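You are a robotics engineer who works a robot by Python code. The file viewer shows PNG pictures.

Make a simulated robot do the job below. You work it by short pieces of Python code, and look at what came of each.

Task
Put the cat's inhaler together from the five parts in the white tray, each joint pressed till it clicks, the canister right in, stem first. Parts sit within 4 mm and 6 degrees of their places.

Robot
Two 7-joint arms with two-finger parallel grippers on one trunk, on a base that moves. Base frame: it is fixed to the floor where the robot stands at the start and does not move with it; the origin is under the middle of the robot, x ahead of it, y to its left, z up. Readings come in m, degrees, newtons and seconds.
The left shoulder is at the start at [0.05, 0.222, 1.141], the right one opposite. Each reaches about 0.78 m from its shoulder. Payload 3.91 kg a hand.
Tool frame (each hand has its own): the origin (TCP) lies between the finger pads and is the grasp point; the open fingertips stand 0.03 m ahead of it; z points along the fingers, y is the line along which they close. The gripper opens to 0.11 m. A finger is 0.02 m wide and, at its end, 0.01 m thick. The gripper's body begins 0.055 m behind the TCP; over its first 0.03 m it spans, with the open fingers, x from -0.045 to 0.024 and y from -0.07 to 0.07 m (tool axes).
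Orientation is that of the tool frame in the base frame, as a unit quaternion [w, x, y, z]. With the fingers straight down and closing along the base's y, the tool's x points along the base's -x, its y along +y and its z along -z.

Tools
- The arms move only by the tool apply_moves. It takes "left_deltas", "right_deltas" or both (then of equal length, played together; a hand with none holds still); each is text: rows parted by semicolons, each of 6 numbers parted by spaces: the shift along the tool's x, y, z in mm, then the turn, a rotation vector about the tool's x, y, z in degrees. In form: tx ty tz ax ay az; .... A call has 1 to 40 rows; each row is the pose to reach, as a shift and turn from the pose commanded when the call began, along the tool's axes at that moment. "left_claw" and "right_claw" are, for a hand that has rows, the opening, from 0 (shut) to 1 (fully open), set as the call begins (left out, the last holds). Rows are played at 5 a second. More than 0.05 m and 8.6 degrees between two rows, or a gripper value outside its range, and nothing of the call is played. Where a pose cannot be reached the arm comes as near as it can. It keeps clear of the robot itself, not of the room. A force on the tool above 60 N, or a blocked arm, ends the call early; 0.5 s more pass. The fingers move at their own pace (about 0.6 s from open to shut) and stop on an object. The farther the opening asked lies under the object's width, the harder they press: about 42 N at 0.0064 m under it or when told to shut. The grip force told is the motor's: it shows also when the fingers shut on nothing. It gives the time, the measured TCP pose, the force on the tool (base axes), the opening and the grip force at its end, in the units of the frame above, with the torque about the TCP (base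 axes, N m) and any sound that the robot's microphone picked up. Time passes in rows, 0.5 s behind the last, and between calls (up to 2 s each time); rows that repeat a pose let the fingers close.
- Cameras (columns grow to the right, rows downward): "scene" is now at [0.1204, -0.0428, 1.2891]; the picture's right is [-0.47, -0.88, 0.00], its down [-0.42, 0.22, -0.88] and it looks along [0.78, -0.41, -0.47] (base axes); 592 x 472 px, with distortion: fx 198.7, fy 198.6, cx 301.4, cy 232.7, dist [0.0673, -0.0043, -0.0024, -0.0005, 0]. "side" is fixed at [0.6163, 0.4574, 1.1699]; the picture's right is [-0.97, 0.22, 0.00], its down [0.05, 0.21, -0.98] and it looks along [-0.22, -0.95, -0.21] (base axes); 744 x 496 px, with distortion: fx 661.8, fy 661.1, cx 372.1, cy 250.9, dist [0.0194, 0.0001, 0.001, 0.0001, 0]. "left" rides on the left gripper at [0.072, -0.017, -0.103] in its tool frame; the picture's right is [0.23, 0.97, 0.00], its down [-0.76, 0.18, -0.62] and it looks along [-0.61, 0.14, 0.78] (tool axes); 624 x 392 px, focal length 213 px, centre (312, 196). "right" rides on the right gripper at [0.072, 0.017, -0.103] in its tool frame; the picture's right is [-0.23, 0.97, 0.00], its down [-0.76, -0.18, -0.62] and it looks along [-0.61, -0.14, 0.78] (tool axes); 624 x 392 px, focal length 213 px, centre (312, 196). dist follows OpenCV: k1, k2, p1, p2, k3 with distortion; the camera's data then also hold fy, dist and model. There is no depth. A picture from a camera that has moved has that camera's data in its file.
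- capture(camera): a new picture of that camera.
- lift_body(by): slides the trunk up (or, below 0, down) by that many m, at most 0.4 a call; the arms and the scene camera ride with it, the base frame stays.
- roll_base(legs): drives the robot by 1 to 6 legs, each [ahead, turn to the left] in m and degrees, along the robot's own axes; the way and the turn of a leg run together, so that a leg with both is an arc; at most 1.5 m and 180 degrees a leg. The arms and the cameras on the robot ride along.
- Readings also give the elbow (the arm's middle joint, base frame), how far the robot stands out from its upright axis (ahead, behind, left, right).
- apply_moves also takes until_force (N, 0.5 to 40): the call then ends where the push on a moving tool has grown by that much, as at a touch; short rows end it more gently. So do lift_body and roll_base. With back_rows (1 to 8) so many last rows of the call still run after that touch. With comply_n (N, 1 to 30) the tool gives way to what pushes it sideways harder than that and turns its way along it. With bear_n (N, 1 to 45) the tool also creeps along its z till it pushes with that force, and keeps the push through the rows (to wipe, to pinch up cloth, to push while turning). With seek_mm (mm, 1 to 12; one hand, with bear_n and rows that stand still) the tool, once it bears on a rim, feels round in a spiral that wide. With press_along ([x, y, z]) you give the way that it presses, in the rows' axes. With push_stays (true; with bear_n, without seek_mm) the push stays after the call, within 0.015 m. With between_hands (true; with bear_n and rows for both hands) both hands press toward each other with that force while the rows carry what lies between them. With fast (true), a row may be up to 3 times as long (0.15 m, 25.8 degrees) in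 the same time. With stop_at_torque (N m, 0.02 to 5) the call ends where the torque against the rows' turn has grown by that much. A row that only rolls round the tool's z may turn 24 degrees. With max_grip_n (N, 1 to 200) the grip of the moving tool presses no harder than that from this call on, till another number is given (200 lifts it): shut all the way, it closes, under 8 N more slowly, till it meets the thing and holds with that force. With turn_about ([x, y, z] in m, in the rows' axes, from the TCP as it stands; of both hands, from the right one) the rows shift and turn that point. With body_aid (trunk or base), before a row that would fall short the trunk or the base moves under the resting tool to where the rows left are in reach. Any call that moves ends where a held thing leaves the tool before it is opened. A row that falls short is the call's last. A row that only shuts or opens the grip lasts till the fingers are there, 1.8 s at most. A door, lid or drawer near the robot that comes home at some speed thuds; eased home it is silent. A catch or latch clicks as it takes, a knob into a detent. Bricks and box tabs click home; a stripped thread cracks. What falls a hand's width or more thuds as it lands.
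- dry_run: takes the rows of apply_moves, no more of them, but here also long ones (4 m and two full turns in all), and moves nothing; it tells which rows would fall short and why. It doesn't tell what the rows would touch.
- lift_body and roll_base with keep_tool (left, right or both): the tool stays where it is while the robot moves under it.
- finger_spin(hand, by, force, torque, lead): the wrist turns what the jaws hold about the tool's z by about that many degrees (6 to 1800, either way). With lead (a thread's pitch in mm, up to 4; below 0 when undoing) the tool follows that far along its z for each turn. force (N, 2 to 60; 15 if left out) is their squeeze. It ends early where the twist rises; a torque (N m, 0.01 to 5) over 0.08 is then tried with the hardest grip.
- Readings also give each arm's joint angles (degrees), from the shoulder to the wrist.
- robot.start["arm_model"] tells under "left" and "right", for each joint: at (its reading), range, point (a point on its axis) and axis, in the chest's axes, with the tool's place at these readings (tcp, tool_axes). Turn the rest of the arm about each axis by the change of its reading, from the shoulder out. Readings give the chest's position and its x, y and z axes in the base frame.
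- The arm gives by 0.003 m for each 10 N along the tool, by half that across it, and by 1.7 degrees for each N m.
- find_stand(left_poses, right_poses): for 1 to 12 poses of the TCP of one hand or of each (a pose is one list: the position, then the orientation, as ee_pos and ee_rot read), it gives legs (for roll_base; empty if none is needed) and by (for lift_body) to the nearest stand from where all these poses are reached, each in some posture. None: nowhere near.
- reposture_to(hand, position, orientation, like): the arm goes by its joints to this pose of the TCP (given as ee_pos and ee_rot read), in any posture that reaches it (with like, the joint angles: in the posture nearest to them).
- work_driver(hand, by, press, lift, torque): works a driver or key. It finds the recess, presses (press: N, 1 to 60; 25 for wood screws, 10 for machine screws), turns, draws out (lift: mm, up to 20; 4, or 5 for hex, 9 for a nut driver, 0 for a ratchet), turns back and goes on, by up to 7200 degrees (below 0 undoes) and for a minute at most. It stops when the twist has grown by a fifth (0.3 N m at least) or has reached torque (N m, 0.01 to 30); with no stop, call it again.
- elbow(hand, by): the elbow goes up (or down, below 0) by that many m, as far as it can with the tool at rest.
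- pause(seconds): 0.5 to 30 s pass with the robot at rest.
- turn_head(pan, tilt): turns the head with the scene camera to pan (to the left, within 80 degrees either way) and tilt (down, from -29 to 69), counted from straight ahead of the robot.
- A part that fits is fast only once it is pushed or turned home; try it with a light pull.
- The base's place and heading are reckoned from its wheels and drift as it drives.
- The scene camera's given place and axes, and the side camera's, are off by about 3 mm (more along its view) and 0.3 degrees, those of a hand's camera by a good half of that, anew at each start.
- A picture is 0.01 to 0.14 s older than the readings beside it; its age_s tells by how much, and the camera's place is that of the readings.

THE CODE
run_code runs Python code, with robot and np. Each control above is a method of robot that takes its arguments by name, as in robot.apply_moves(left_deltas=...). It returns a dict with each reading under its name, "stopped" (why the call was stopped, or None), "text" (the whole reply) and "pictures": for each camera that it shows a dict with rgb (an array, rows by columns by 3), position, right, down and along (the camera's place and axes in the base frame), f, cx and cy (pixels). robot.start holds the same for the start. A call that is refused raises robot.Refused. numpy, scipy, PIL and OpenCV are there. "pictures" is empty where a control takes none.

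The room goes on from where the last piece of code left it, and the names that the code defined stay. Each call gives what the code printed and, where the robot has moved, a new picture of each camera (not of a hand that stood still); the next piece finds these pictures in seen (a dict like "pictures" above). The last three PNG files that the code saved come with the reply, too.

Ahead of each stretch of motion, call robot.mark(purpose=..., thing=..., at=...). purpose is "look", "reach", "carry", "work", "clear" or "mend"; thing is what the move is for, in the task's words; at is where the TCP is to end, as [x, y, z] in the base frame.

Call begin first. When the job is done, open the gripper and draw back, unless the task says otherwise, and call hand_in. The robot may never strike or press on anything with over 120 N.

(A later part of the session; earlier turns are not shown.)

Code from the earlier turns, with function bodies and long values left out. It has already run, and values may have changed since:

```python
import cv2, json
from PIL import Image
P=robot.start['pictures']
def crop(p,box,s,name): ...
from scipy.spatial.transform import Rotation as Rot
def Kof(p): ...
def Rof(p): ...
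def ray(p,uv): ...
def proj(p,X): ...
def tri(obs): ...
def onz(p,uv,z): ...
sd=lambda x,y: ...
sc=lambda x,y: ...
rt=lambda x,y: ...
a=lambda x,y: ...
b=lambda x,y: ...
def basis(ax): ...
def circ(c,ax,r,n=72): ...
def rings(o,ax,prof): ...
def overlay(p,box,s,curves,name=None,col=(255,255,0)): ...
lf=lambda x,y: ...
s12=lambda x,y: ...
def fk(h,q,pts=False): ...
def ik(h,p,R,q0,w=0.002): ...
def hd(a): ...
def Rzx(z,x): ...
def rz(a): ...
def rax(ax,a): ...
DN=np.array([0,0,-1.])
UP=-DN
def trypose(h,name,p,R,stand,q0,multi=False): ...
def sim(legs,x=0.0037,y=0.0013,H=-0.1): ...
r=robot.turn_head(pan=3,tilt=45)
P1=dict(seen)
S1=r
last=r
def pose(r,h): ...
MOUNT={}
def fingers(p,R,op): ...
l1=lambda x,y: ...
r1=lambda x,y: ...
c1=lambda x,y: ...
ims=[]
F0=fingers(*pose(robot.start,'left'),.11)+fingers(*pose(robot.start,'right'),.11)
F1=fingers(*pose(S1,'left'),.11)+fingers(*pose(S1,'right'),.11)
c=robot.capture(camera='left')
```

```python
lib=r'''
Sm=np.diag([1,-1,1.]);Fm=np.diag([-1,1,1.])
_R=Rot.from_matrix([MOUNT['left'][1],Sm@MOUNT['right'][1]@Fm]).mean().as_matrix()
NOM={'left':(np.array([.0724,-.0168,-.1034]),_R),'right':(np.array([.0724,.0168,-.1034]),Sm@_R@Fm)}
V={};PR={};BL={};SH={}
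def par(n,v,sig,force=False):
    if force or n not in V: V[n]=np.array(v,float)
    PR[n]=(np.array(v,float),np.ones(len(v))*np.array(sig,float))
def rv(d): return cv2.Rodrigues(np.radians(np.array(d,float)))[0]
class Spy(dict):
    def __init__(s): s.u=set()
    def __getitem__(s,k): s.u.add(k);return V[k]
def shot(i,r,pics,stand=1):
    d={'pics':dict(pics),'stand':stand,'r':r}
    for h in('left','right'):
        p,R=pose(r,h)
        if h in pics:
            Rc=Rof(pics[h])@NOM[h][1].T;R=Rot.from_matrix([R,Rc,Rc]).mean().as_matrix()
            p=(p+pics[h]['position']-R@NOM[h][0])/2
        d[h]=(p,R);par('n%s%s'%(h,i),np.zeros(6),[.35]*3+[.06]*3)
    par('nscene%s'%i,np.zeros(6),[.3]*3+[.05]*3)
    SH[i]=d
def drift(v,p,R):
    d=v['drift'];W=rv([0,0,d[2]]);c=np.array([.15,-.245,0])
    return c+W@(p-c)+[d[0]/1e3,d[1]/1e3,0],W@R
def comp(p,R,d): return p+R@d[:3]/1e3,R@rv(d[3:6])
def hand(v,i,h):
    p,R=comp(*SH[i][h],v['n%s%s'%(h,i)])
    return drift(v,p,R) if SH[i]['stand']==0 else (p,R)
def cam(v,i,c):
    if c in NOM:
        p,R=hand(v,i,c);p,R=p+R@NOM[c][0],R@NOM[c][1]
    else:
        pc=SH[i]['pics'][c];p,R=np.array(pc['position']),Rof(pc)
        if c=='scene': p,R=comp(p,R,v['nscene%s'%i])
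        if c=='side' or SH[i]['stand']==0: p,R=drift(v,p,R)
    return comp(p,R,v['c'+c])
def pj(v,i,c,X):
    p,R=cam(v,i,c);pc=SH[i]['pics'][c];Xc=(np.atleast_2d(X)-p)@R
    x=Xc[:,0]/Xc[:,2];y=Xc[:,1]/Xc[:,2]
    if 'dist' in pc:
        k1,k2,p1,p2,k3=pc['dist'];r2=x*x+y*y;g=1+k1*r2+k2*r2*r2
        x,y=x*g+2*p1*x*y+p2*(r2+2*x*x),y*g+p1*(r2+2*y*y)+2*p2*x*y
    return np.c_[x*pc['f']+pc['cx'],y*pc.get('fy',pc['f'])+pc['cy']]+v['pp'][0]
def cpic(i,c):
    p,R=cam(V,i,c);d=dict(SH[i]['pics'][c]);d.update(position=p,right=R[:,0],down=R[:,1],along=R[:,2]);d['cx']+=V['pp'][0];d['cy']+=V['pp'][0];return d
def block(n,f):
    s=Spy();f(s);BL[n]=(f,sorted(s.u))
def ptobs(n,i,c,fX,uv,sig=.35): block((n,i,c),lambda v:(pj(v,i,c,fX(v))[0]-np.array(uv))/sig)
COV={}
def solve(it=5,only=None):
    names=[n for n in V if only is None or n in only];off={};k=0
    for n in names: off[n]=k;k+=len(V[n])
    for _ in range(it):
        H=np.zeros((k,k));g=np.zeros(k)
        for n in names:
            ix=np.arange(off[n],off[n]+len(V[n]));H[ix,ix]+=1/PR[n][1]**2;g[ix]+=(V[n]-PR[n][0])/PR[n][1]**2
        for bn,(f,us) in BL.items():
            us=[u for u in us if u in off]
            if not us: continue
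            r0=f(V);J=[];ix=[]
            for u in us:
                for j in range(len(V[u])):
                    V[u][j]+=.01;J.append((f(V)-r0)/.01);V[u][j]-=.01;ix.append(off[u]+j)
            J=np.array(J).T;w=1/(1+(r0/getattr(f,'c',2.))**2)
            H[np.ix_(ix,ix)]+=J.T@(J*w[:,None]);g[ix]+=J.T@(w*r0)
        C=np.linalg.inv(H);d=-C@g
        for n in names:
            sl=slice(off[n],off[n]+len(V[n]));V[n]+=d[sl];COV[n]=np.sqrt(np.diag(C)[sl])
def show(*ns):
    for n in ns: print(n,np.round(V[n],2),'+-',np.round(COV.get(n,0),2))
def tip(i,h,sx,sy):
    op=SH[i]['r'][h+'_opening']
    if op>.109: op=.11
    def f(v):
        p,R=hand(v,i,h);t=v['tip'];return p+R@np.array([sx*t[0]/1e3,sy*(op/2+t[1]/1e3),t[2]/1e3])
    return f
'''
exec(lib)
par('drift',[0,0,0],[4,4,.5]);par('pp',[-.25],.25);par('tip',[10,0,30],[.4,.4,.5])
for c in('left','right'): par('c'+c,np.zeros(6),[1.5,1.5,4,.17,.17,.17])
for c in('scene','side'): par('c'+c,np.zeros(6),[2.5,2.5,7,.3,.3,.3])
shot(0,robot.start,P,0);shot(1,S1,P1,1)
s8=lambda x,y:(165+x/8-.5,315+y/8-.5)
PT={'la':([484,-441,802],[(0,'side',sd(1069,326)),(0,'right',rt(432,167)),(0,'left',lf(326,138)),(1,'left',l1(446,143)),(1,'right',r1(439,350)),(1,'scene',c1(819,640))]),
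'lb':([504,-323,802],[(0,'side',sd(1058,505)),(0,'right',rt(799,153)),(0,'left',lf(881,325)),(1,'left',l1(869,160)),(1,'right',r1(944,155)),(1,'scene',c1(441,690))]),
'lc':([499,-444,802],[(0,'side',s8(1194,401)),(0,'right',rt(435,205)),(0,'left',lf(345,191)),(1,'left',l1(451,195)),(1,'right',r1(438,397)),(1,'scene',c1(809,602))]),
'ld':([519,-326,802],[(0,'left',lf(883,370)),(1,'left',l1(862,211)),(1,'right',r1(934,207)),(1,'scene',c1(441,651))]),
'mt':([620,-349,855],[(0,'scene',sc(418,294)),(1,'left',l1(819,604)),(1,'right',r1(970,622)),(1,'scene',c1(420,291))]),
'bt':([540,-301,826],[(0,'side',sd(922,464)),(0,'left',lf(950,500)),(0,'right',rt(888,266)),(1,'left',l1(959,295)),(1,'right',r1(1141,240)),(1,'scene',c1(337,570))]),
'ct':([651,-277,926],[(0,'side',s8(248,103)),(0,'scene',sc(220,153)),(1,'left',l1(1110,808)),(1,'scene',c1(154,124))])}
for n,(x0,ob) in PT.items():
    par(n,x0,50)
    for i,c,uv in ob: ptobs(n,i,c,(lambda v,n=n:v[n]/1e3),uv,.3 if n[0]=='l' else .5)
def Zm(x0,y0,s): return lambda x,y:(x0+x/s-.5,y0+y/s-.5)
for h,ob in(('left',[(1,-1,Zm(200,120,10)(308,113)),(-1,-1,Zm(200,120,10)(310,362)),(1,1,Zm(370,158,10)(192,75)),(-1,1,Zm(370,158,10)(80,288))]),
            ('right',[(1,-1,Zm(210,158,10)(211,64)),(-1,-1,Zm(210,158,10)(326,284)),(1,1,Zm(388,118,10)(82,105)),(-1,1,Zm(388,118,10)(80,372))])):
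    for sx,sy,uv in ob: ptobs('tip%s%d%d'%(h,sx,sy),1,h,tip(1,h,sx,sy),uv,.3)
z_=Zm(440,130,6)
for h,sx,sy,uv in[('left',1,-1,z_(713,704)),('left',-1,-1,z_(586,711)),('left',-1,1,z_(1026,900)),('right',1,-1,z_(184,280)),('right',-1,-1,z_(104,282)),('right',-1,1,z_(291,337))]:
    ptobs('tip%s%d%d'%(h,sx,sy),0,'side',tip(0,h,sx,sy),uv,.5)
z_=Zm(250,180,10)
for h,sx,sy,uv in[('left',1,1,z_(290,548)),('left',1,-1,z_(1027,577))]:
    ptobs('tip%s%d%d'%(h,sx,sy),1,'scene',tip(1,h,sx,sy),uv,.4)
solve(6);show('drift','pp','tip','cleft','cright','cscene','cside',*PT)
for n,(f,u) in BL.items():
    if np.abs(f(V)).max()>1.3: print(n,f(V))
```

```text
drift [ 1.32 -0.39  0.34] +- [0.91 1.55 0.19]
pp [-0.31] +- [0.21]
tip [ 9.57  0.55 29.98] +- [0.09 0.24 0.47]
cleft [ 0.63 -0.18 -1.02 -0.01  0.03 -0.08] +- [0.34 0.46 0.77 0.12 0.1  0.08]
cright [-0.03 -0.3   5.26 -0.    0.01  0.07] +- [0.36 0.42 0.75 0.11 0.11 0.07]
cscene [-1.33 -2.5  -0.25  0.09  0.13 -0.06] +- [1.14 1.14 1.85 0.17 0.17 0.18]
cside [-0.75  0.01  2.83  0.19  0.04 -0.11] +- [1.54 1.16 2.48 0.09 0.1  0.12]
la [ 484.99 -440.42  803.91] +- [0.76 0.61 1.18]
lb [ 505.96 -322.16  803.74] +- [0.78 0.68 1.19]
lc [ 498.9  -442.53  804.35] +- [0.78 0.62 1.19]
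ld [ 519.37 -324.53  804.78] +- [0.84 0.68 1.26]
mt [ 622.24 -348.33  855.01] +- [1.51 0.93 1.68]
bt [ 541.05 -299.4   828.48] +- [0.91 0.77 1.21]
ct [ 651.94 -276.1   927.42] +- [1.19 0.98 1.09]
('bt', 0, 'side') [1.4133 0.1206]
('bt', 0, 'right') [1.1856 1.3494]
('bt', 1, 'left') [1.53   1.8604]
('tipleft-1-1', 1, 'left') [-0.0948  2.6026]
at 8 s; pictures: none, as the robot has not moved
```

```python
lib2=r'''
from scipy.ndimage import map_coordinates
TH=np.linspace(0,2*np.pi,48,endpoint=False);CS=np.c_[np.cos(TH),np.sin(TH),0*TH]
def ring(h,r): return (CS*r+[0,0,h])/1e3
def seg(*hr): return np.vstack([ring(h,r) for h,r in hr])
def sh_mask(v):
    r0,r1,r2,hn,rn,H,ri=v['Smask']
    return [seg((0,r0),(3,r1),(24,r2),(hn,rn)),seg((hn,rn),(H,rn))],[(ring(H,ri),[0,0,1])]
def sh_back(v):
    R,h,r,H,ri=v['Sback']
    return [seg((0,R),(h,R)),seg((h,r),(H,r))],[(ring(H,ri),[0,0,1])]
def sh_cham(v):
    rt_,h1,rc,h2,h3,rn,H,ri=v['Scham']
    return [seg((h1,rc),(h2,rc),(h3,rn)),seg((h3,rn),(H,rn)),seg((0,rt_),(h1,rt_))],[(ring(H,ri),[0,0,1])]
def sh_act(v):
    # frame: z along the barrel to its opening, x along the mouthpiece, origin where the axes cross
    rb,l0,l1,rc,c1_,rm,m1,an=v['Sact']
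    M=rv([0,90+an,0])
    return [seg((-l0,rb),(l1,rb)),seg((c1_-5,rc),(c1_,rc))@M.T,seg((c1_,rm),(m1,rm))@M.T],[]
def sh_can(v):
    r,a,b=v['Scan']
    return [seg((a,r),(b,r))],[]
SHP={'mask':sh_mask,'back':sh_back,'cham':sh_cham,'act':sh_act,'can':sh_can}
def standing(n): return lambda v:(np.r_[v[n],v['z0']]/1e3,np.eye(3))
def free(n,R0): return lambda v:(v[n][:3]/1e3,R0@rv(v[n][3:6]))
def held(i,h,n,R0):
    def f(v):
        p,R=hand(v,i,h);return p+R@v[n][:3]/1e3,R@R0@rv(v[n][3:6])
    return f
def world(v,o,fp):
    p,R=fp(v);a,b=SHP[o](v);return [x@R.T+p for x in a],[(x@R.T+p,R@np.array(n)) for x,n in b]
def box(x,y,z): return np.array([[a,b,c] for a in x for b in y for c in z])
def gripbox(op):
    B=[box((-.025,.025),(-.066,.066),(-.1,-.054)),box((-.046,0),(-.03,.03),(-.1,-.054))]
    for s in(1,-1):
        B+=[box((-.0105,.0105),(s*op/2,s*(op/2+.011)),(.0,.0305)),box((-.0115,.0115),(s*op/2,s*(op/2+.017)),(-.055,.006))]
    return B
def hull(uv): return cv2.convexHull(uv.astype(np.float32),returnPoints=False)[:,0]
def inside(uv,q,m):
    c=uv[hull(uv)].astype(np.float32);return np.array([cv2.pointPolygonTest(c,(float(a),float(b)),True)>m for a,b in q],bool)
EP={}
def sil(i,c,o,scene,w=2.,sig=.6,thr=7,skip=(),excl=(),rims=True):
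    fp=scene[o];pcs,cv_=world(V,o,fp);cp,cR=cam(V,i,c);img=SH[i]['pics'][c]['rgb'].astype(float)
    al=pcs+[x for x,n in cv_];offs=np.cumsum([0]+[len(x) for x in al]);U=[pj(V,i,c,x) for x in al]
    occ=[]
    for o2,f2 in scene.items():
        if o2!=o: occ+=world(V,o2,f2)[0]
    for h in('left','right'):
        p,R=hand(V,i,h);occ+=[x@R.T+p for x in gripbox(SH[i]['r'][h+'_opening'])]
    from scipy.spatial import ConvexHull
    EQ=[ConvexHull(x).equations for x in occ]
    A=[];B=[];T=[];N=[];Q=[]
    for k,uv in enumerate(U):
        if k in skip: continue
        if k>=len(pcs):
            d=cp-al[k].mean(0)
            if not rims or cv_[k-len(pcs)][1]@d/np.linalg.norm(d)<.5: continue
        hi=hull(uv);cen=uv.mean(0);nx=np.roll(hi,-1);L=np.linalg.norm(uv[nx]-uv[hi],axis=1);cl=np.r_[0,np.cumsum(L)]
        s=np.arange(.5,cl[-1],max(2.,cl[-1]/90));j=np.searchsorted(cl,s)-1;t=(s-cl[j])/L[j];a=hi[j];b=nx[j]
        q=uv[a]*(1-t[:,None])+uv[b]*t[:,None];d=(uv[b]-uv[a])/L[j][:,None];n=np.c_[d[:,1],-d[:,0]];n*=np.sign(((q-cen)*n).sum(1))[:,None]
        ok=(q[:,0]>4)&(q[:,1]>4)&(q[:,0]<img.shape[1]-5)&(q[:,1]<img.shape[0]-5)
        for x0,y0,x1,y1 in excl: ok&=~((q[:,0]>x0)&(q[:,0]<x1)&(q[:,1]>y0)&(q[:,1]<y1))
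        if k<len(pcs):
            for k2 in range(len(pcs)):
                if k2!=k: ok&=~inside(U[k2],q,-.15)
        X=al[k][a]*(1-t[:,None])+al[k][b]*t[:,None]
        for E in EQ:
            m=np.linalg.norm(X.mean(0)-cp)/SH[i]['pics'][c]['f']*1.2
            e0=E[:,:3]@cp+E[:,3]-m;de=(X-cp)@E[:,:3].T;de[np.abs(de)<1e-9]=1e-9;tt_=-e0/de
            lo=np.where(de<0,tt_,0).max(1);hi_=np.where(de>0,tt_,1).min(1);ok&=~(np.maximum(lo,0)<np.minimum(hi_,1))
        ss=np.arange(-w,w+.01,.1)
        for m in np.where(ok)[0]:
            def smp(of):
                pts=q[m]+np.outer(ss+of,n[m]);pts=np.array([pts+e*d[m] for e in(-.8,0,.8)])
                return np.array([map_coordinates(img[:,:,ch],[pts[...,1],pts[...,0]],order=1).mean(0) for ch in range(3)])
            g=np.linalg.norm((smp(.5)-smp(-.5)+smp(.9)-smp(-.9))/2,axis=0);jj=np.argmax(g*np.exp(-.5*(ss/w/1.2)**2))
            while 0<jj<len(ss)-1 and max(g[jj-1],g[jj+1])>g[jj]: jj+=1 if g[jj+1]>g[jj-1] else -1
            if g[jj]<thr*1.73 or jj in(0,len(ss)-1): continue
            ww=np.clip(g-.7*g[jj],0,None)*(np.abs(ss-ss[jj])<1.05)
            A.append(a[m]+offs[k]);B.append(b[m]+offs[k]);T.append(t[m]);N.append(n[m]);Q.append(q[m]+n[m]*(ww@ss)/ww.sum())
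    if len(A)<4: BL.pop(('sil',i,c,o),None);EP.pop((i,c,o),None);return
    A,B,T,N,Q=map(np.array,(A,B,T,N,Q));EP[(i,c,o)]=Q
    def f(v):
        a,b=world(v,o,fp);uv=pj(v,i,c,np.vstack(a+[x for x,n in b]))
        return ((Q-uv[A]*(1-T[:,None])-uv[B]*T[:,None])*N).sum(1)/sig
    f.c=.8
    block(('sil',i,c,o),f)
def view(i,c,scene,bx,s,name=None,extra=(),gain=1.):
    pc=cpic(i,c)
    if gain!=1: pc['rgb']=(255*(pc['rgb']/255.)**(1/gain)).astype(np.uint8)
    im=overlay(pc,bx,s,list(extra),col=(0,255,255))
    tr=lambda uv:np.round(((uv+.5-np.array(bx[:2]))*s-.5)*16).astype(np.int32)
    for o,fp in scene.items():
        a,b=world(V,o,fp)
        for x in a+[x for x,n in b]:
            uv=pj(V,i,c,x);cv2.polylines(im,[tr(uv[hull(uv)])],True,(255,255,0),1,cv2.LINE_AA,4)
        for q in EP.get((i,c,o),[]): cv2.circle(im,tuple(int(e) for e in tr(q)),24,(255,0,0),-1,cv2.LINE_AA,4)
    if name: Image.fromarray(im).save(name)
    return im
'''
exec(lib2)
par('z0',[803],5);block('z0lab',lambda v:np.array([(v[n][2]-v['z0'][0]-.4)/.6 for n in('la','lb','lc','ld')]))
par('Smask',[28,29,21.5,36,14.5,52,11.3],2);par('Sback',[27.5,13,16.5,25,13],2);par('Scham',[23,85,24,93,105,11,124,7.7],2)
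par('Sact',[13.5,16,53,14,18,12,31,0],[2,3,4,2,3,2,3,5]);par('Scan',[11,10,36],2)
par('Pmask',[622,-348],20);par('Pback',[541,-299.5],20);par('Pcham',[652,-276],20)
RA0=Rzx(hd(-68),hd(22));par('Pact',[593,-476,817,0,0,0],[20,20,20,8,10,8])
RC0=Rzx(hd(79),UP);par('Pcan',[521,-522,819,0,0,0],[20,20,20,10,1,.1])
SC0={'mask':standing('Pmask'),'back':standing('Pback'),'cham':standing('Pcham'),'act':free('Pact',RA0)}
for n in list(BL):
    if n[0] in('mt','bt','ct'): del BL[n]
VIEWS=[(0,'side'),(0,'scene'),(0,'left'),(0,'right'),(1,'scene'),(1,'left'),(1,'right')]
import time;t0=time.time()
for w in(3,2,1.5):
    for i,c in VIEWS:
        for o in SC0: sil(i,c,o,SC0,w=w)
    solve(3)
print(time.time()-t0)
show('drift','pp','tip','cleft','cright','cscene','cside','z0','Smask','Sback','Scham','Sact','Pmask','Pback','Pcham','Pact')
view(0,'side',SC0,(165,315,325,440),8,'a.png');view(1,'left',SC0,(220,95,410,230),7,'b.png');view(1,'right',SC0,(444,50,624,190),7,'c.png');
```

```text
2.4976987838745117
drift [ 0.84 -0.24  0.33] +- [0.67 1.05 0.1 ]
pp [-0.39] +- [0.2]
tip [ 9.6   0.7  30.03] +- [0.09 0.21 0.46]
cleft [ 0.48 -0.14 -1.38  0.01  0.07 -0.13] +- [0.29 0.43 0.68 0.11 0.08 0.07]
cright [-0.13 -0.34  4.9  -0.01  0.03  0.04] +- [0.3  0.39 0.68 0.09 0.09 0.07]
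cscene [-1.5  -1.72 -3.03  0.29  0.07 -0.09] +- [0.97 1.04 1.18 0.13 0.13 0.11]
cside [-0.86 -0.85  3.52  0.15  0.05  0.08] +- [1.24 0.97 1.88 0.07 0.08 0.07]
z0 [804.39] +- [0.93]
Smask [28.64 29.14 21.4  37.88 12.27 51.95 11.44] +- [0.24 0.21 0.26 0.97 0.28 0.31 0.2 ]
Sback [27.38 12.83 16.15 24.42 13.37] +- [0.12 0.33 0.36 0.27 0.18]
Scham [ 23.37  85.74  23.79  94.49 107.25  10.73 123.6    8.07] +- [0.12 1.53 0.23 0.54 0.68 0.19 0.44 0.51]
Sact [14.25 14.23 49.68 13.98 17.4  12.48 32.42 -0.57] +- [0.15 0.79 0.85 0.38 0.82 0.28 0.38 1.8 ]
Pmask [ 622.99 -348.04] +- [0.81 0.57]
Pback [ 541.8  -299.34] +- [0.69 0.56]
Pcham [ 651.46 -274.2 ] +- [0.88 0.65]
Pact [ 591.21 -468.79  818.92   -0.84    0.17   -0.59] +- [0.83 0.89 1.   0.55 0.38 1.07]
at 8 s; pictures: a.png, b.png, c.png
```

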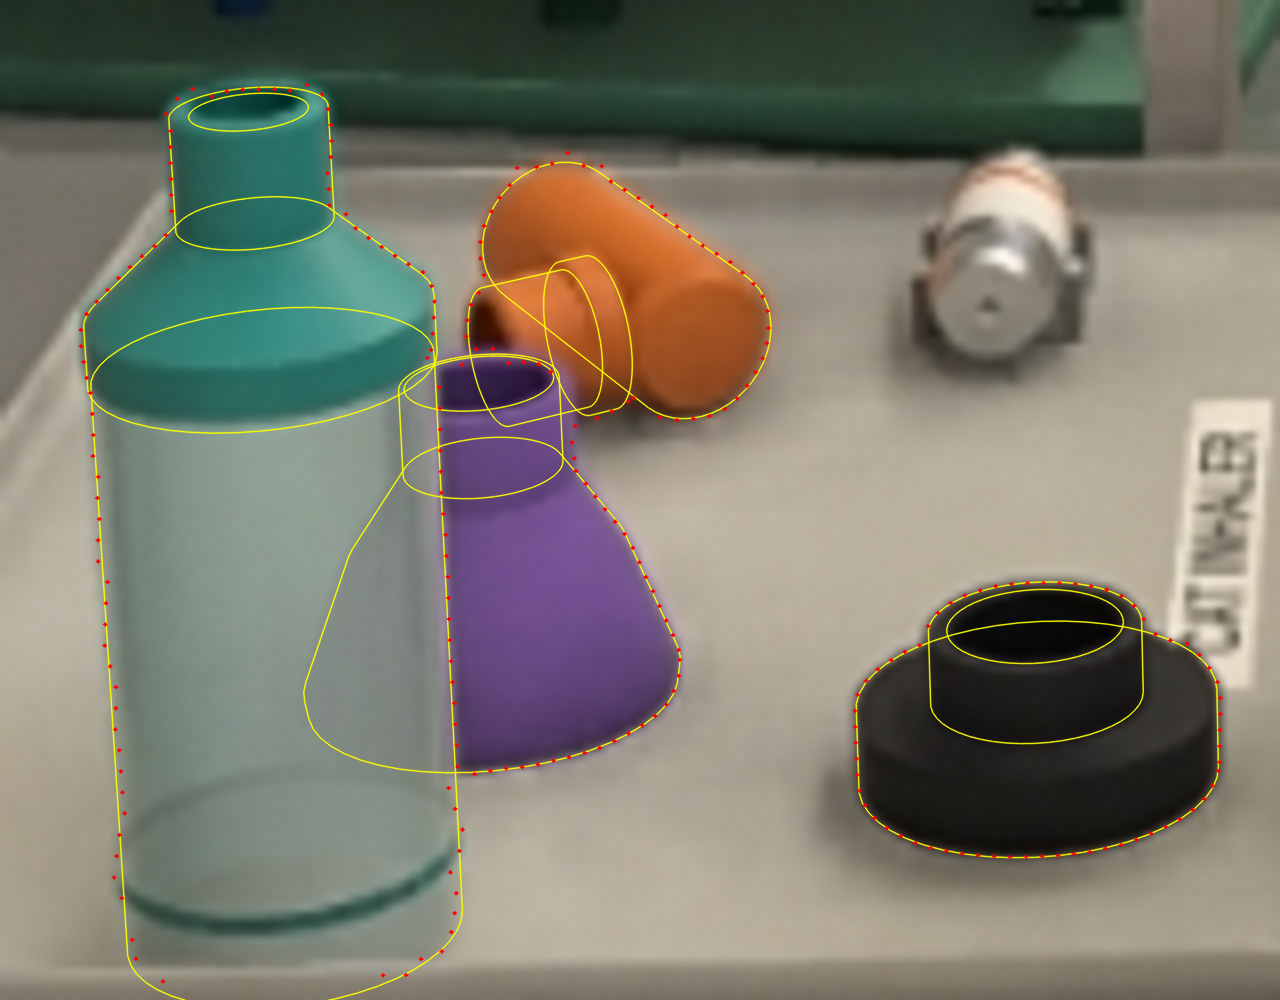

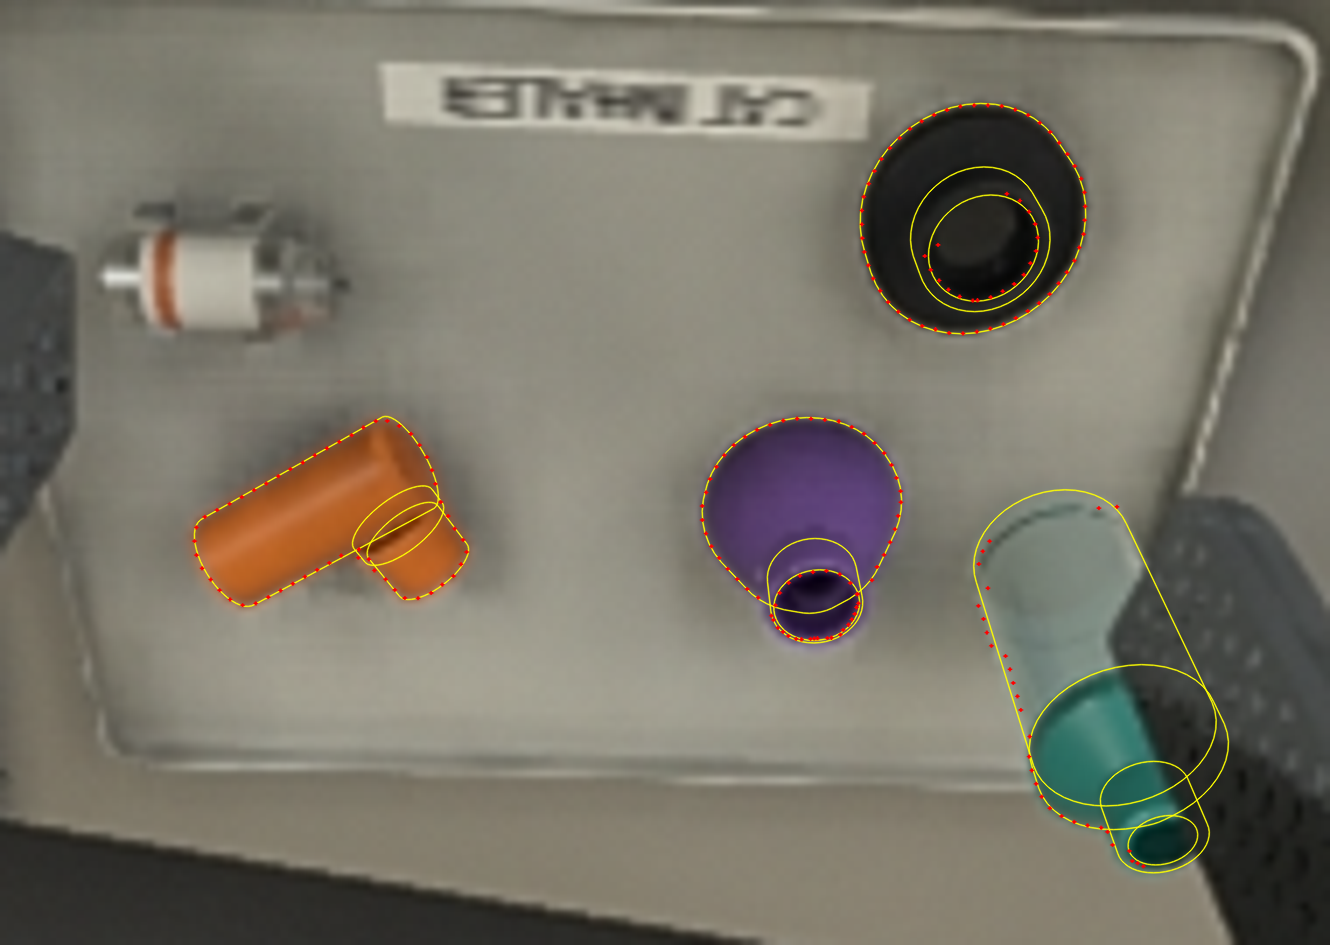

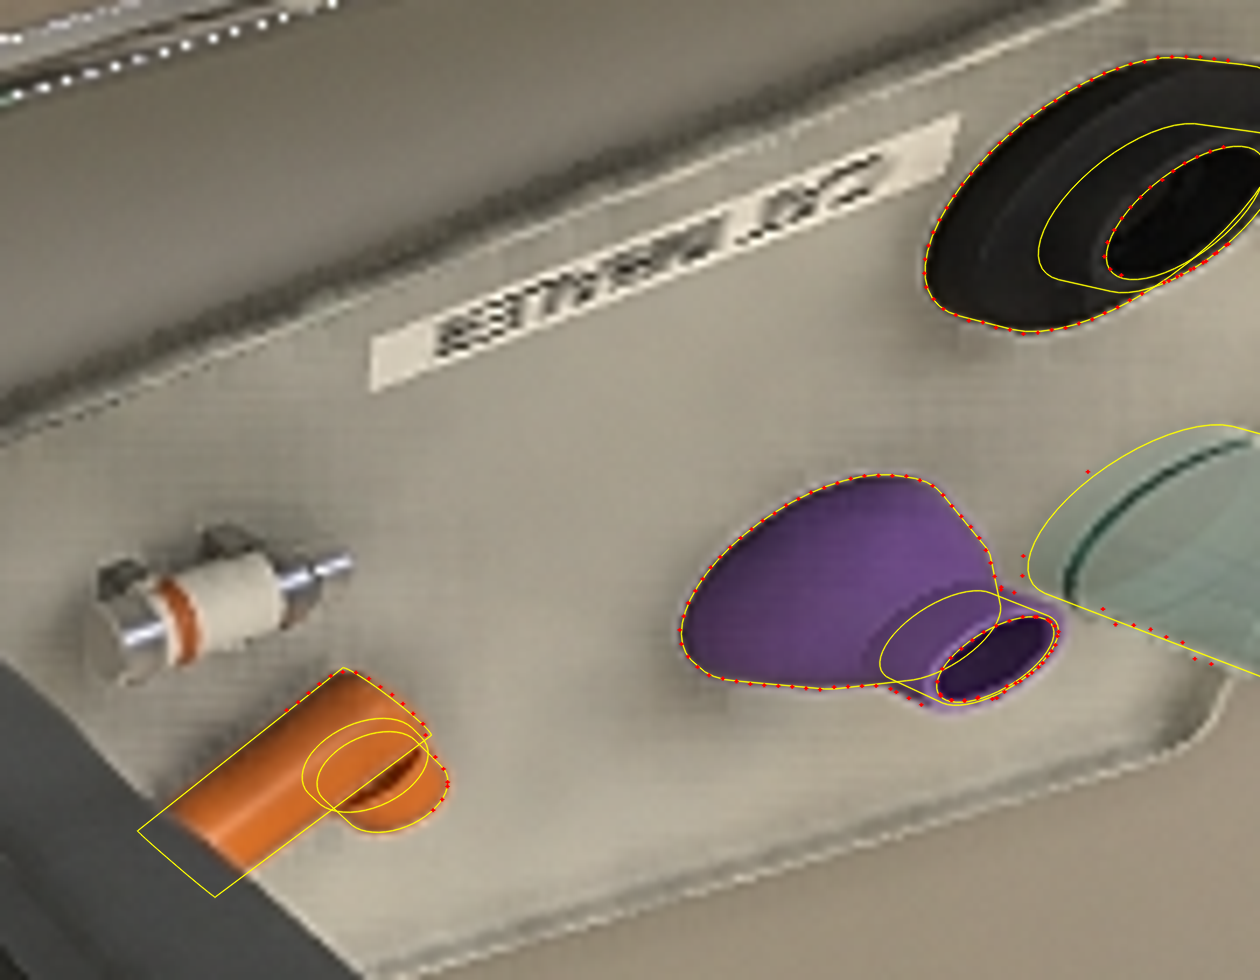

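```python
lib2=lib2.replace("""                if k2!=k: ok&=~inside(U[k2],q,-.15)
""","""                if k2!=k: ok&=~inside(U[k2],q,-.15)
            for k2 in range(len(pcs),len(U)):
                if cv_[k2-len(pcs)][1]@(cp-al[k2].mean(0))>0 and o!='back': ok&=~inside(U[k2],q,-2.6)
""")
exec(lib2)
par('Smask',[28.5,29,21.5,36,14.3,52,11.3],[2,2,2,1,.3,2,1],True)
for w in(1.5,1.5):
    for i,c in VIEWS:
        for o in SC0: sil(i,c,o,SC0,w=w,skip=(2,) if o=='cham' else ())
    solve(3)
show('cleft','cright','z0','Smask','Sback','Scham','Sact','Pmask','Pback','Pcham','Pact')
from math import comb
def bez(ps,s):
    n=len(ps)-1;return sum(comb(n,k)*(s**k*(1-s)**(n-k))[:,None]*np.array(ps[k],float) for k in range(n+1))
def rbez(Rs,s):
    rs=[Rot.from_matrix(np.repeat(R[None],len(s),0)) for R in Rs]
    while len(rs)>1: rs=[a*Rot.from_rotvec((a.inv()*b).as_rotvec()*s[:,None]) for a,b in zip(rs,rs[1:])]
    return rs[0]
def path(start,ps,Rs=None,v=.04,w=8.2,rs=(0,1),n=None,ease=2):
    p0,R0=start;s=np.linspace(0,1,401);pp=bez([p0]+list(ps),s);Rs=[R0]+list(Rs if Rs is not None else [R0])
    fr=lambda s:np.clip((s-rs[0])/(rs[1]-rs[0]),0,1);rr=rbez(Rs,fr(s))
    c=np.r_[0,np.cumsum(np.maximum(np.linalg.norm(np.diff(pp,axis=0),axis=1)/v,np.degrees((rr[:-1].inv()*rr[1:]).magnitude())/w)+1e-9)]
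    m=n or 1
    while True:
        k=np.arange(m);sp=np.minimum(1,np.minimum(k+1,m-k)/(ease+1))
        if sp.sum()>=c[-1]: break
        m+=1
    si=np.interp(np.cumsum(sp)/sp.sum()*c[-1],c,s)
    return list(zip(bez([p0]+list(ps),si),rbez(Rs,fr(si)).as_matrix()))
def rows(start,pl):
    p0,R0=start
    return '; '.join(' '.join('%.2f'%x for x in np.r_[R0.T@(p-p0)*1e3,np.degrees(Rot.from_matrix(R0.T@R).as_rotvec())]) for p,R in pl)
CUR=[1]
def now(h): return hand(V,CUR[0],h)
def args(L,R):
    n=max(len(L or []),len(R or []));kw={}
    for h,pl in(('left',L),('right',R)):
        if pl: kw[h+'_deltas']=rows(now(h),pl+[pl[-1]]*(n-len(pl)))
    return kw
def dry(L=None,R=None):
    print(len(L or []),len(R or []),robot.dry_run(**args(L,R))['text'])
def rec(r):
    global last;last=r;pics=dict(r['pictures'])
    for c in('left','right','scene','side'):
        if c not in pics: pics[c]=robot.capture(camera=c)['pictures'][c]
    CUR[0]+=1;shot(CUR[0],r,pics);print('SHOT',CUR[0]);print(r['text']);return r
def go(L=None,R=None,**kw): return rec(robot.apply_moves(**args(L,R),**kw))
def joints(h,pl,every=3):
    q=np.array(last[h+'_joint angles']);c=np.array(last['chest position']);W=np.array(last['chest axes']).T
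    for k,(p,R) in enumerate(pl):
        q,ep,er=ik(h,W.T@(p-c),W.T@R,q,w=.004)
        if k%every==0 or k==len(pl)-1: print(k,np.round(p,3),np.round(q).astype(int),'%.1f %.1f'%(ep,er),np.round(W@fk(h,q,True)[2][3]+c,2))
Fw=hd(-21);Lf=hd(69)
cx_,cy_=V['Pcham']/1e3;RLg=Rzx(DN,hd(-111))
L=path(now('left'),[[cx_,cy_,1.07],[cx_,cy_,1.02],[cx_,cy_,.915]],[RLg],rs=(0,.7))
dry(L);joints('left',L)
```

```text
cleft [ 0.44 -0.05 -1.27  0.04  0.09 -0.1 ] +- [0.3  0.43 0.69 0.11 0.08 0.07]
cright [-0.13 -0.24  4.98  0.02  0.04  0.03] +- [0.3  0.39 0.69 0.1  0.09 0.07]
z0 [804.15] +- [0.96]
Smask [28.71 29.16 21.28 35.5  14.27 52.19 11.49] +- [0.25 0.21 0.28 0.77 0.2  0.34 0.19]
Sback [27.38 12.83 16.16 24.4  13.32] +- [0.12 0.33 0.37 0.27 0.18]
Scham [ 23.    85.64  23.68  94.21 106.77  10.65 124.47   7.51] +- [2.   1.8  0.22 0.56 0.65 0.19 0.63 0.47]
Sact [14.24 14.07 49.88 14.21 17.97 12.47 32.37 -0.92] +- [0.15 0.8  0.87 0.38 0.8  0.28 0.4  1.84]
Pmask [ 622.89 -347.88] +- [0.82 0.58]
Pback [ 541.68 -299.18] +- [0.7  0.57]
Pcham [ 651.75 -274.62] +- [0.9  0.69]
Pact [ 591.   -468.52  818.55   -0.73    0.15   -0.45] +- [0.85 0.91 1.04 0.54 0.38 1.1 ]
16 0 every row is in reach
0 [ 0.477 -0.368  1.08 ] [103  16 -79 104 -74 101 -87] 0.0 0.0 [ 0.56 -0.1   1.21]
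3 [ 0.549 -0.33   1.071] [103  27 -83 101 -76 100 -80] 0.0 0.0 [ 0.57 -0.05  1.2 ]
6 [ 0.602 -0.301  1.054] [102  32 -86  97 -79  99 -68] 0.0 0.0 [ 0.57 -0.02  1.2 ]
9 [ 0.633 -0.285  1.028] [100  35 -90  94 -81  96 -52] 0.0 0.0 [ 0.57 -0.01  1.19]
12 [ 0.648 -0.277  0.989] [ 97  36 -93  93 -84  91 -33] 0.0 0.0 [0.57 0.   1.17]
15 [ 0.652 -0.275  0.915] [ 90  36 -97  92 -90  83 -34] 0.0 0.0 [0.57 0.   1.14]
at 8 s; pictures: scene, side
```

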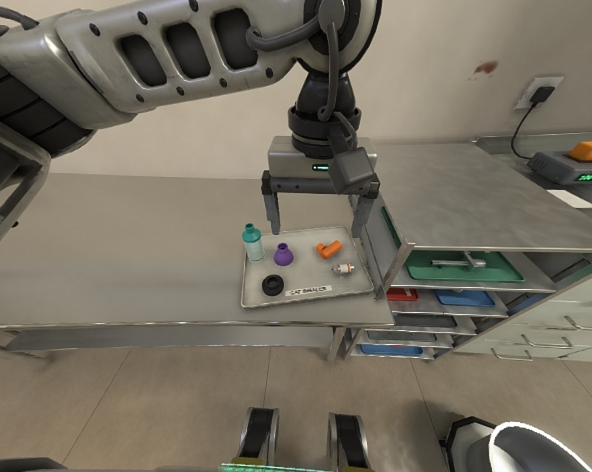

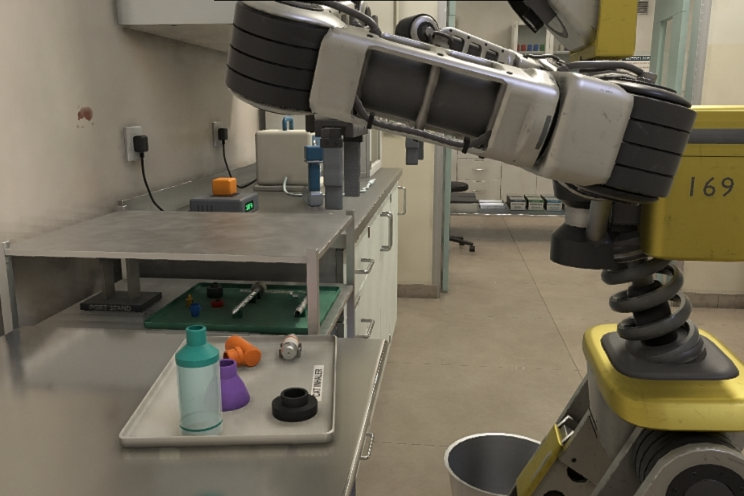

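```python
robot.mark(purpose='reach',thing='the chamber',at=[cx_,cy_,.883])
go(L,left_claw=.75)
i=CUR[0];view(i,'left',SC0,(200,0,460,260),5,'a.png');
```

```text
SHOT 2
time_s: 11.8
left_ee_pos: [0.6584, -0.2796, 0.9527]
left_ee_rot: [0.031, -0.571, 0.818, -0.055]
left_contact_force: [0.8, -0.5, 6.1]
left_moment: [-0.16, -0.28, 0.06]
left_opening: 0.0831
left_finger_force: 1.8
left_joint angles: [91.5, 38.1, -91.7, 96.8, -94.7, 84.8, -30.0]
left_elbow: [0.5653, 0.0089, 1.1437]
right_ee_pos: [0.2781, -0.6935, 1.1041]
right_ee_rot: [0.001, 0.184, 0.983, -0.001]
right_contact_force: [0.0, 0.9, 0.2]
right_moment: [-0.03, -0.03, -0.02]
right_opening: 0.1101
right_finger_force: 0.2
right_joint angles: [20.7, 102.6, 5.8, 122.8, -64.8, 105.3, -145.4]
right_elbow: [0.0082, -0.7431, 1.2091]
left joints allow a turn about the tool's z of: [140.0, -200.0]
trunk travel left (down, up): [-0.384, 0.098]
robot x, y, heading: [0.1517, -0.2446, -21.0]
stands out: [0.543, 0.293, 0.452, 0.581]
chest position: [0.1485, -0.2457, 1.14]
chest axes: [[0.9327, -0.3608, 0.001], [0.3608, 0.9327, 0.0003], [-0.0011, 0.0001, 1.0]]
head pan, tilt: [3.0, 45.1]
stops so far: 1, the hardest at 63 N
stopped in row 16 (left hand): the force on the tool passed its limit at 63 N (the readings are from after the stop); the commanded pose is now the measured one
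at 12 s; hardest force stop 63 N; pictures: scene, left, side, a.png
```

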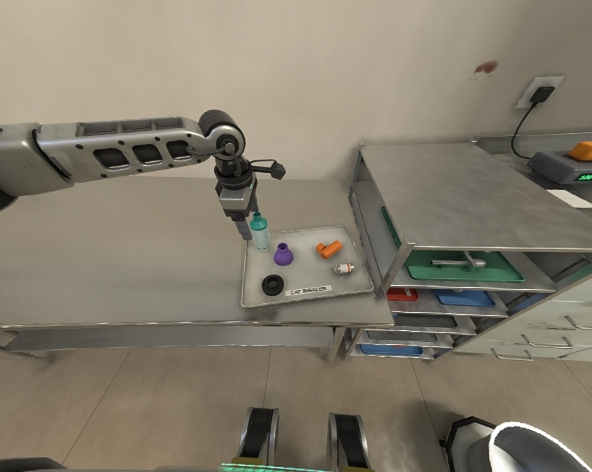

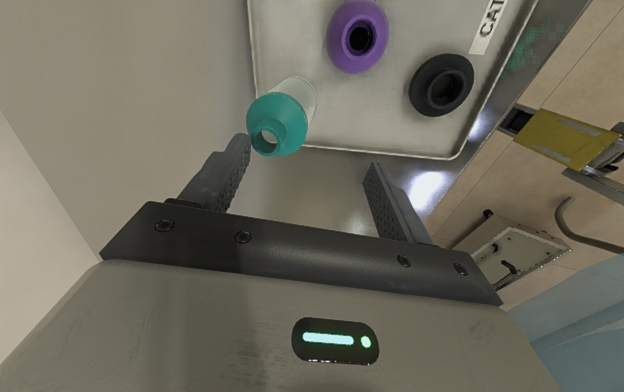

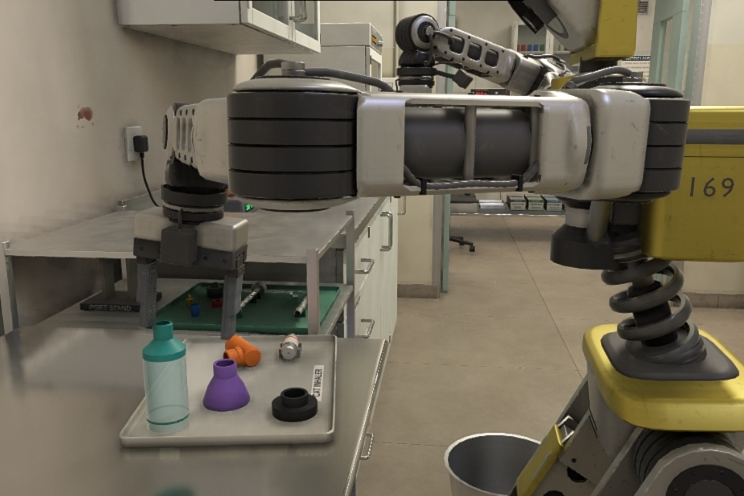

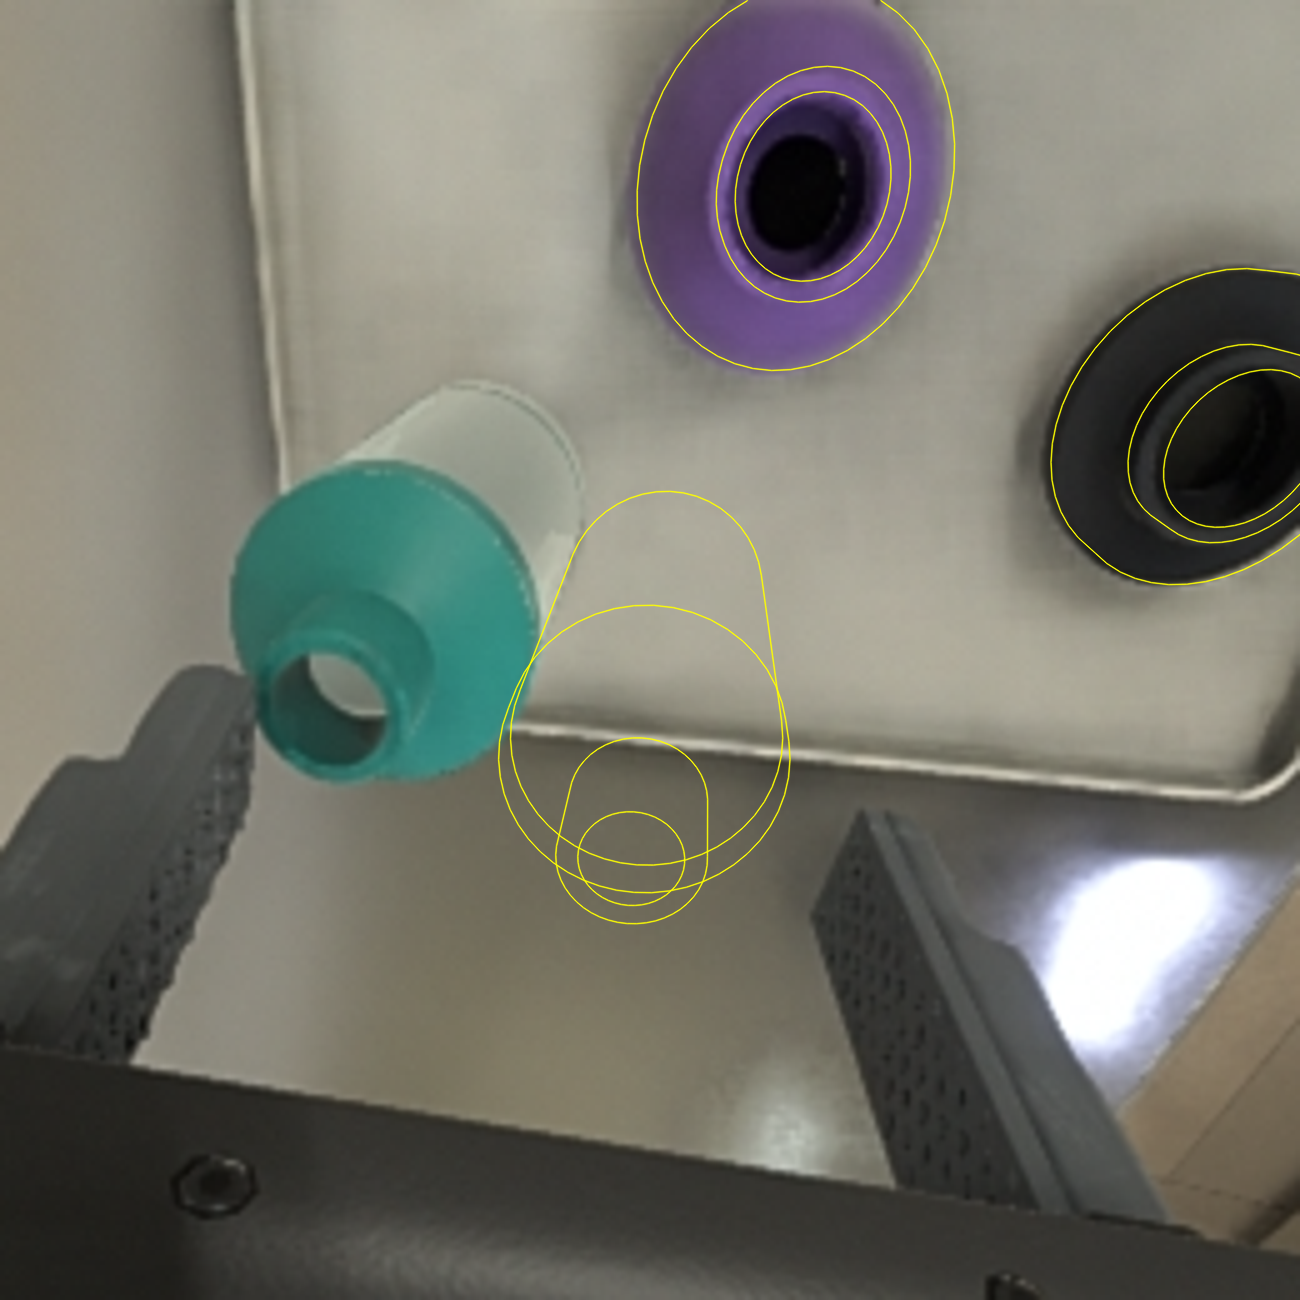

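```python
pics={c:robot.capture(camera=c)['pictures'][c] for c in('left','right','scene','side')}
print(pics['left']['position'],SH[2]['pics']['left']['position'],pics['left']['along'],SH[2]['pics']['left']['along'])
shot(2,last,pics);par('nleft2',np.zeros(6),[1.5]*3+[.4]*3)
par('Pcham2',[688,-296,804.2,0,0,0],[20,20,3,5,5,.1])
ct,e=tri([(cpic(2,'left'),Zm(200,0,5)(330,708)),(cpic(2,'side'),(162.5,323.5))]);print(ct,e);V['Pcham2'][:2]=ct[:2]*1e3
SC2=dict(SC0);SC2['cham']=free('Pcham2',np.eye(3))
for w in(3,2,1.5):
    for c in pics:
        for o in SC2:
            if c!='right' or o=='cham': sil(2,c,o,SC2,w=w,skip=(2,) if o=='cham' else ())
    solve(2)
show('cleft','nleft2','z0','Scham','Smask','Pmask','Pback','Pcham2')
view(2,'left',SC2,(220,0,490,200),5,'a.png');view(2,'side',SC2,(110,280,330,450),6,'b.png');
```

```text
[ 0.6396 -0.347   1.0593] [ 0.6396 -0.347   1.0593] [ 0.1571  0.5755 -0.8026] [ 0.1571  0.5755 -0.8026]
[ 0.6894 -0.2995  0.928 ] [np.float64(0.6), np.float64(0.6)]
cleft [ 0.31 -0.11 -1.35  0.04  0.11 -0.1 ] +- [0.28 0.41 0.65 0.1  0.08 0.06]
nleft2 [ 0.06  0.32  0.62 -0.43  0.05  0.08] +- [0.7  0.71 0.59 0.13 0.16 0.12]
z0 [804.28] +- [0.84]
Scham [ 23.    86.72  23.73  94.41 106.85  10.44 124.16   7.73] +- [2.   1.   0.11 0.44 0.52 0.12 0.52 0.1 ]
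Smask [28.8  29.22 21.36 35.33 14.32 52.12 11.4 ] +- [0.2  0.09 0.21 0.63 0.16 0.31 0.07]
Pmask [ 623.08 -347.52] +- [0.69 0.51]
Pback [ 541.84 -298.96] +- [0.59 0.51]
Pcham2 [ 690.01 -298.82  804.32    0.36   -0.32   -0.  ] +- [0.99 0.87 0.91 0.38 0.35 0.1 ]
at 12 s; pictures: a.png, b.png
```

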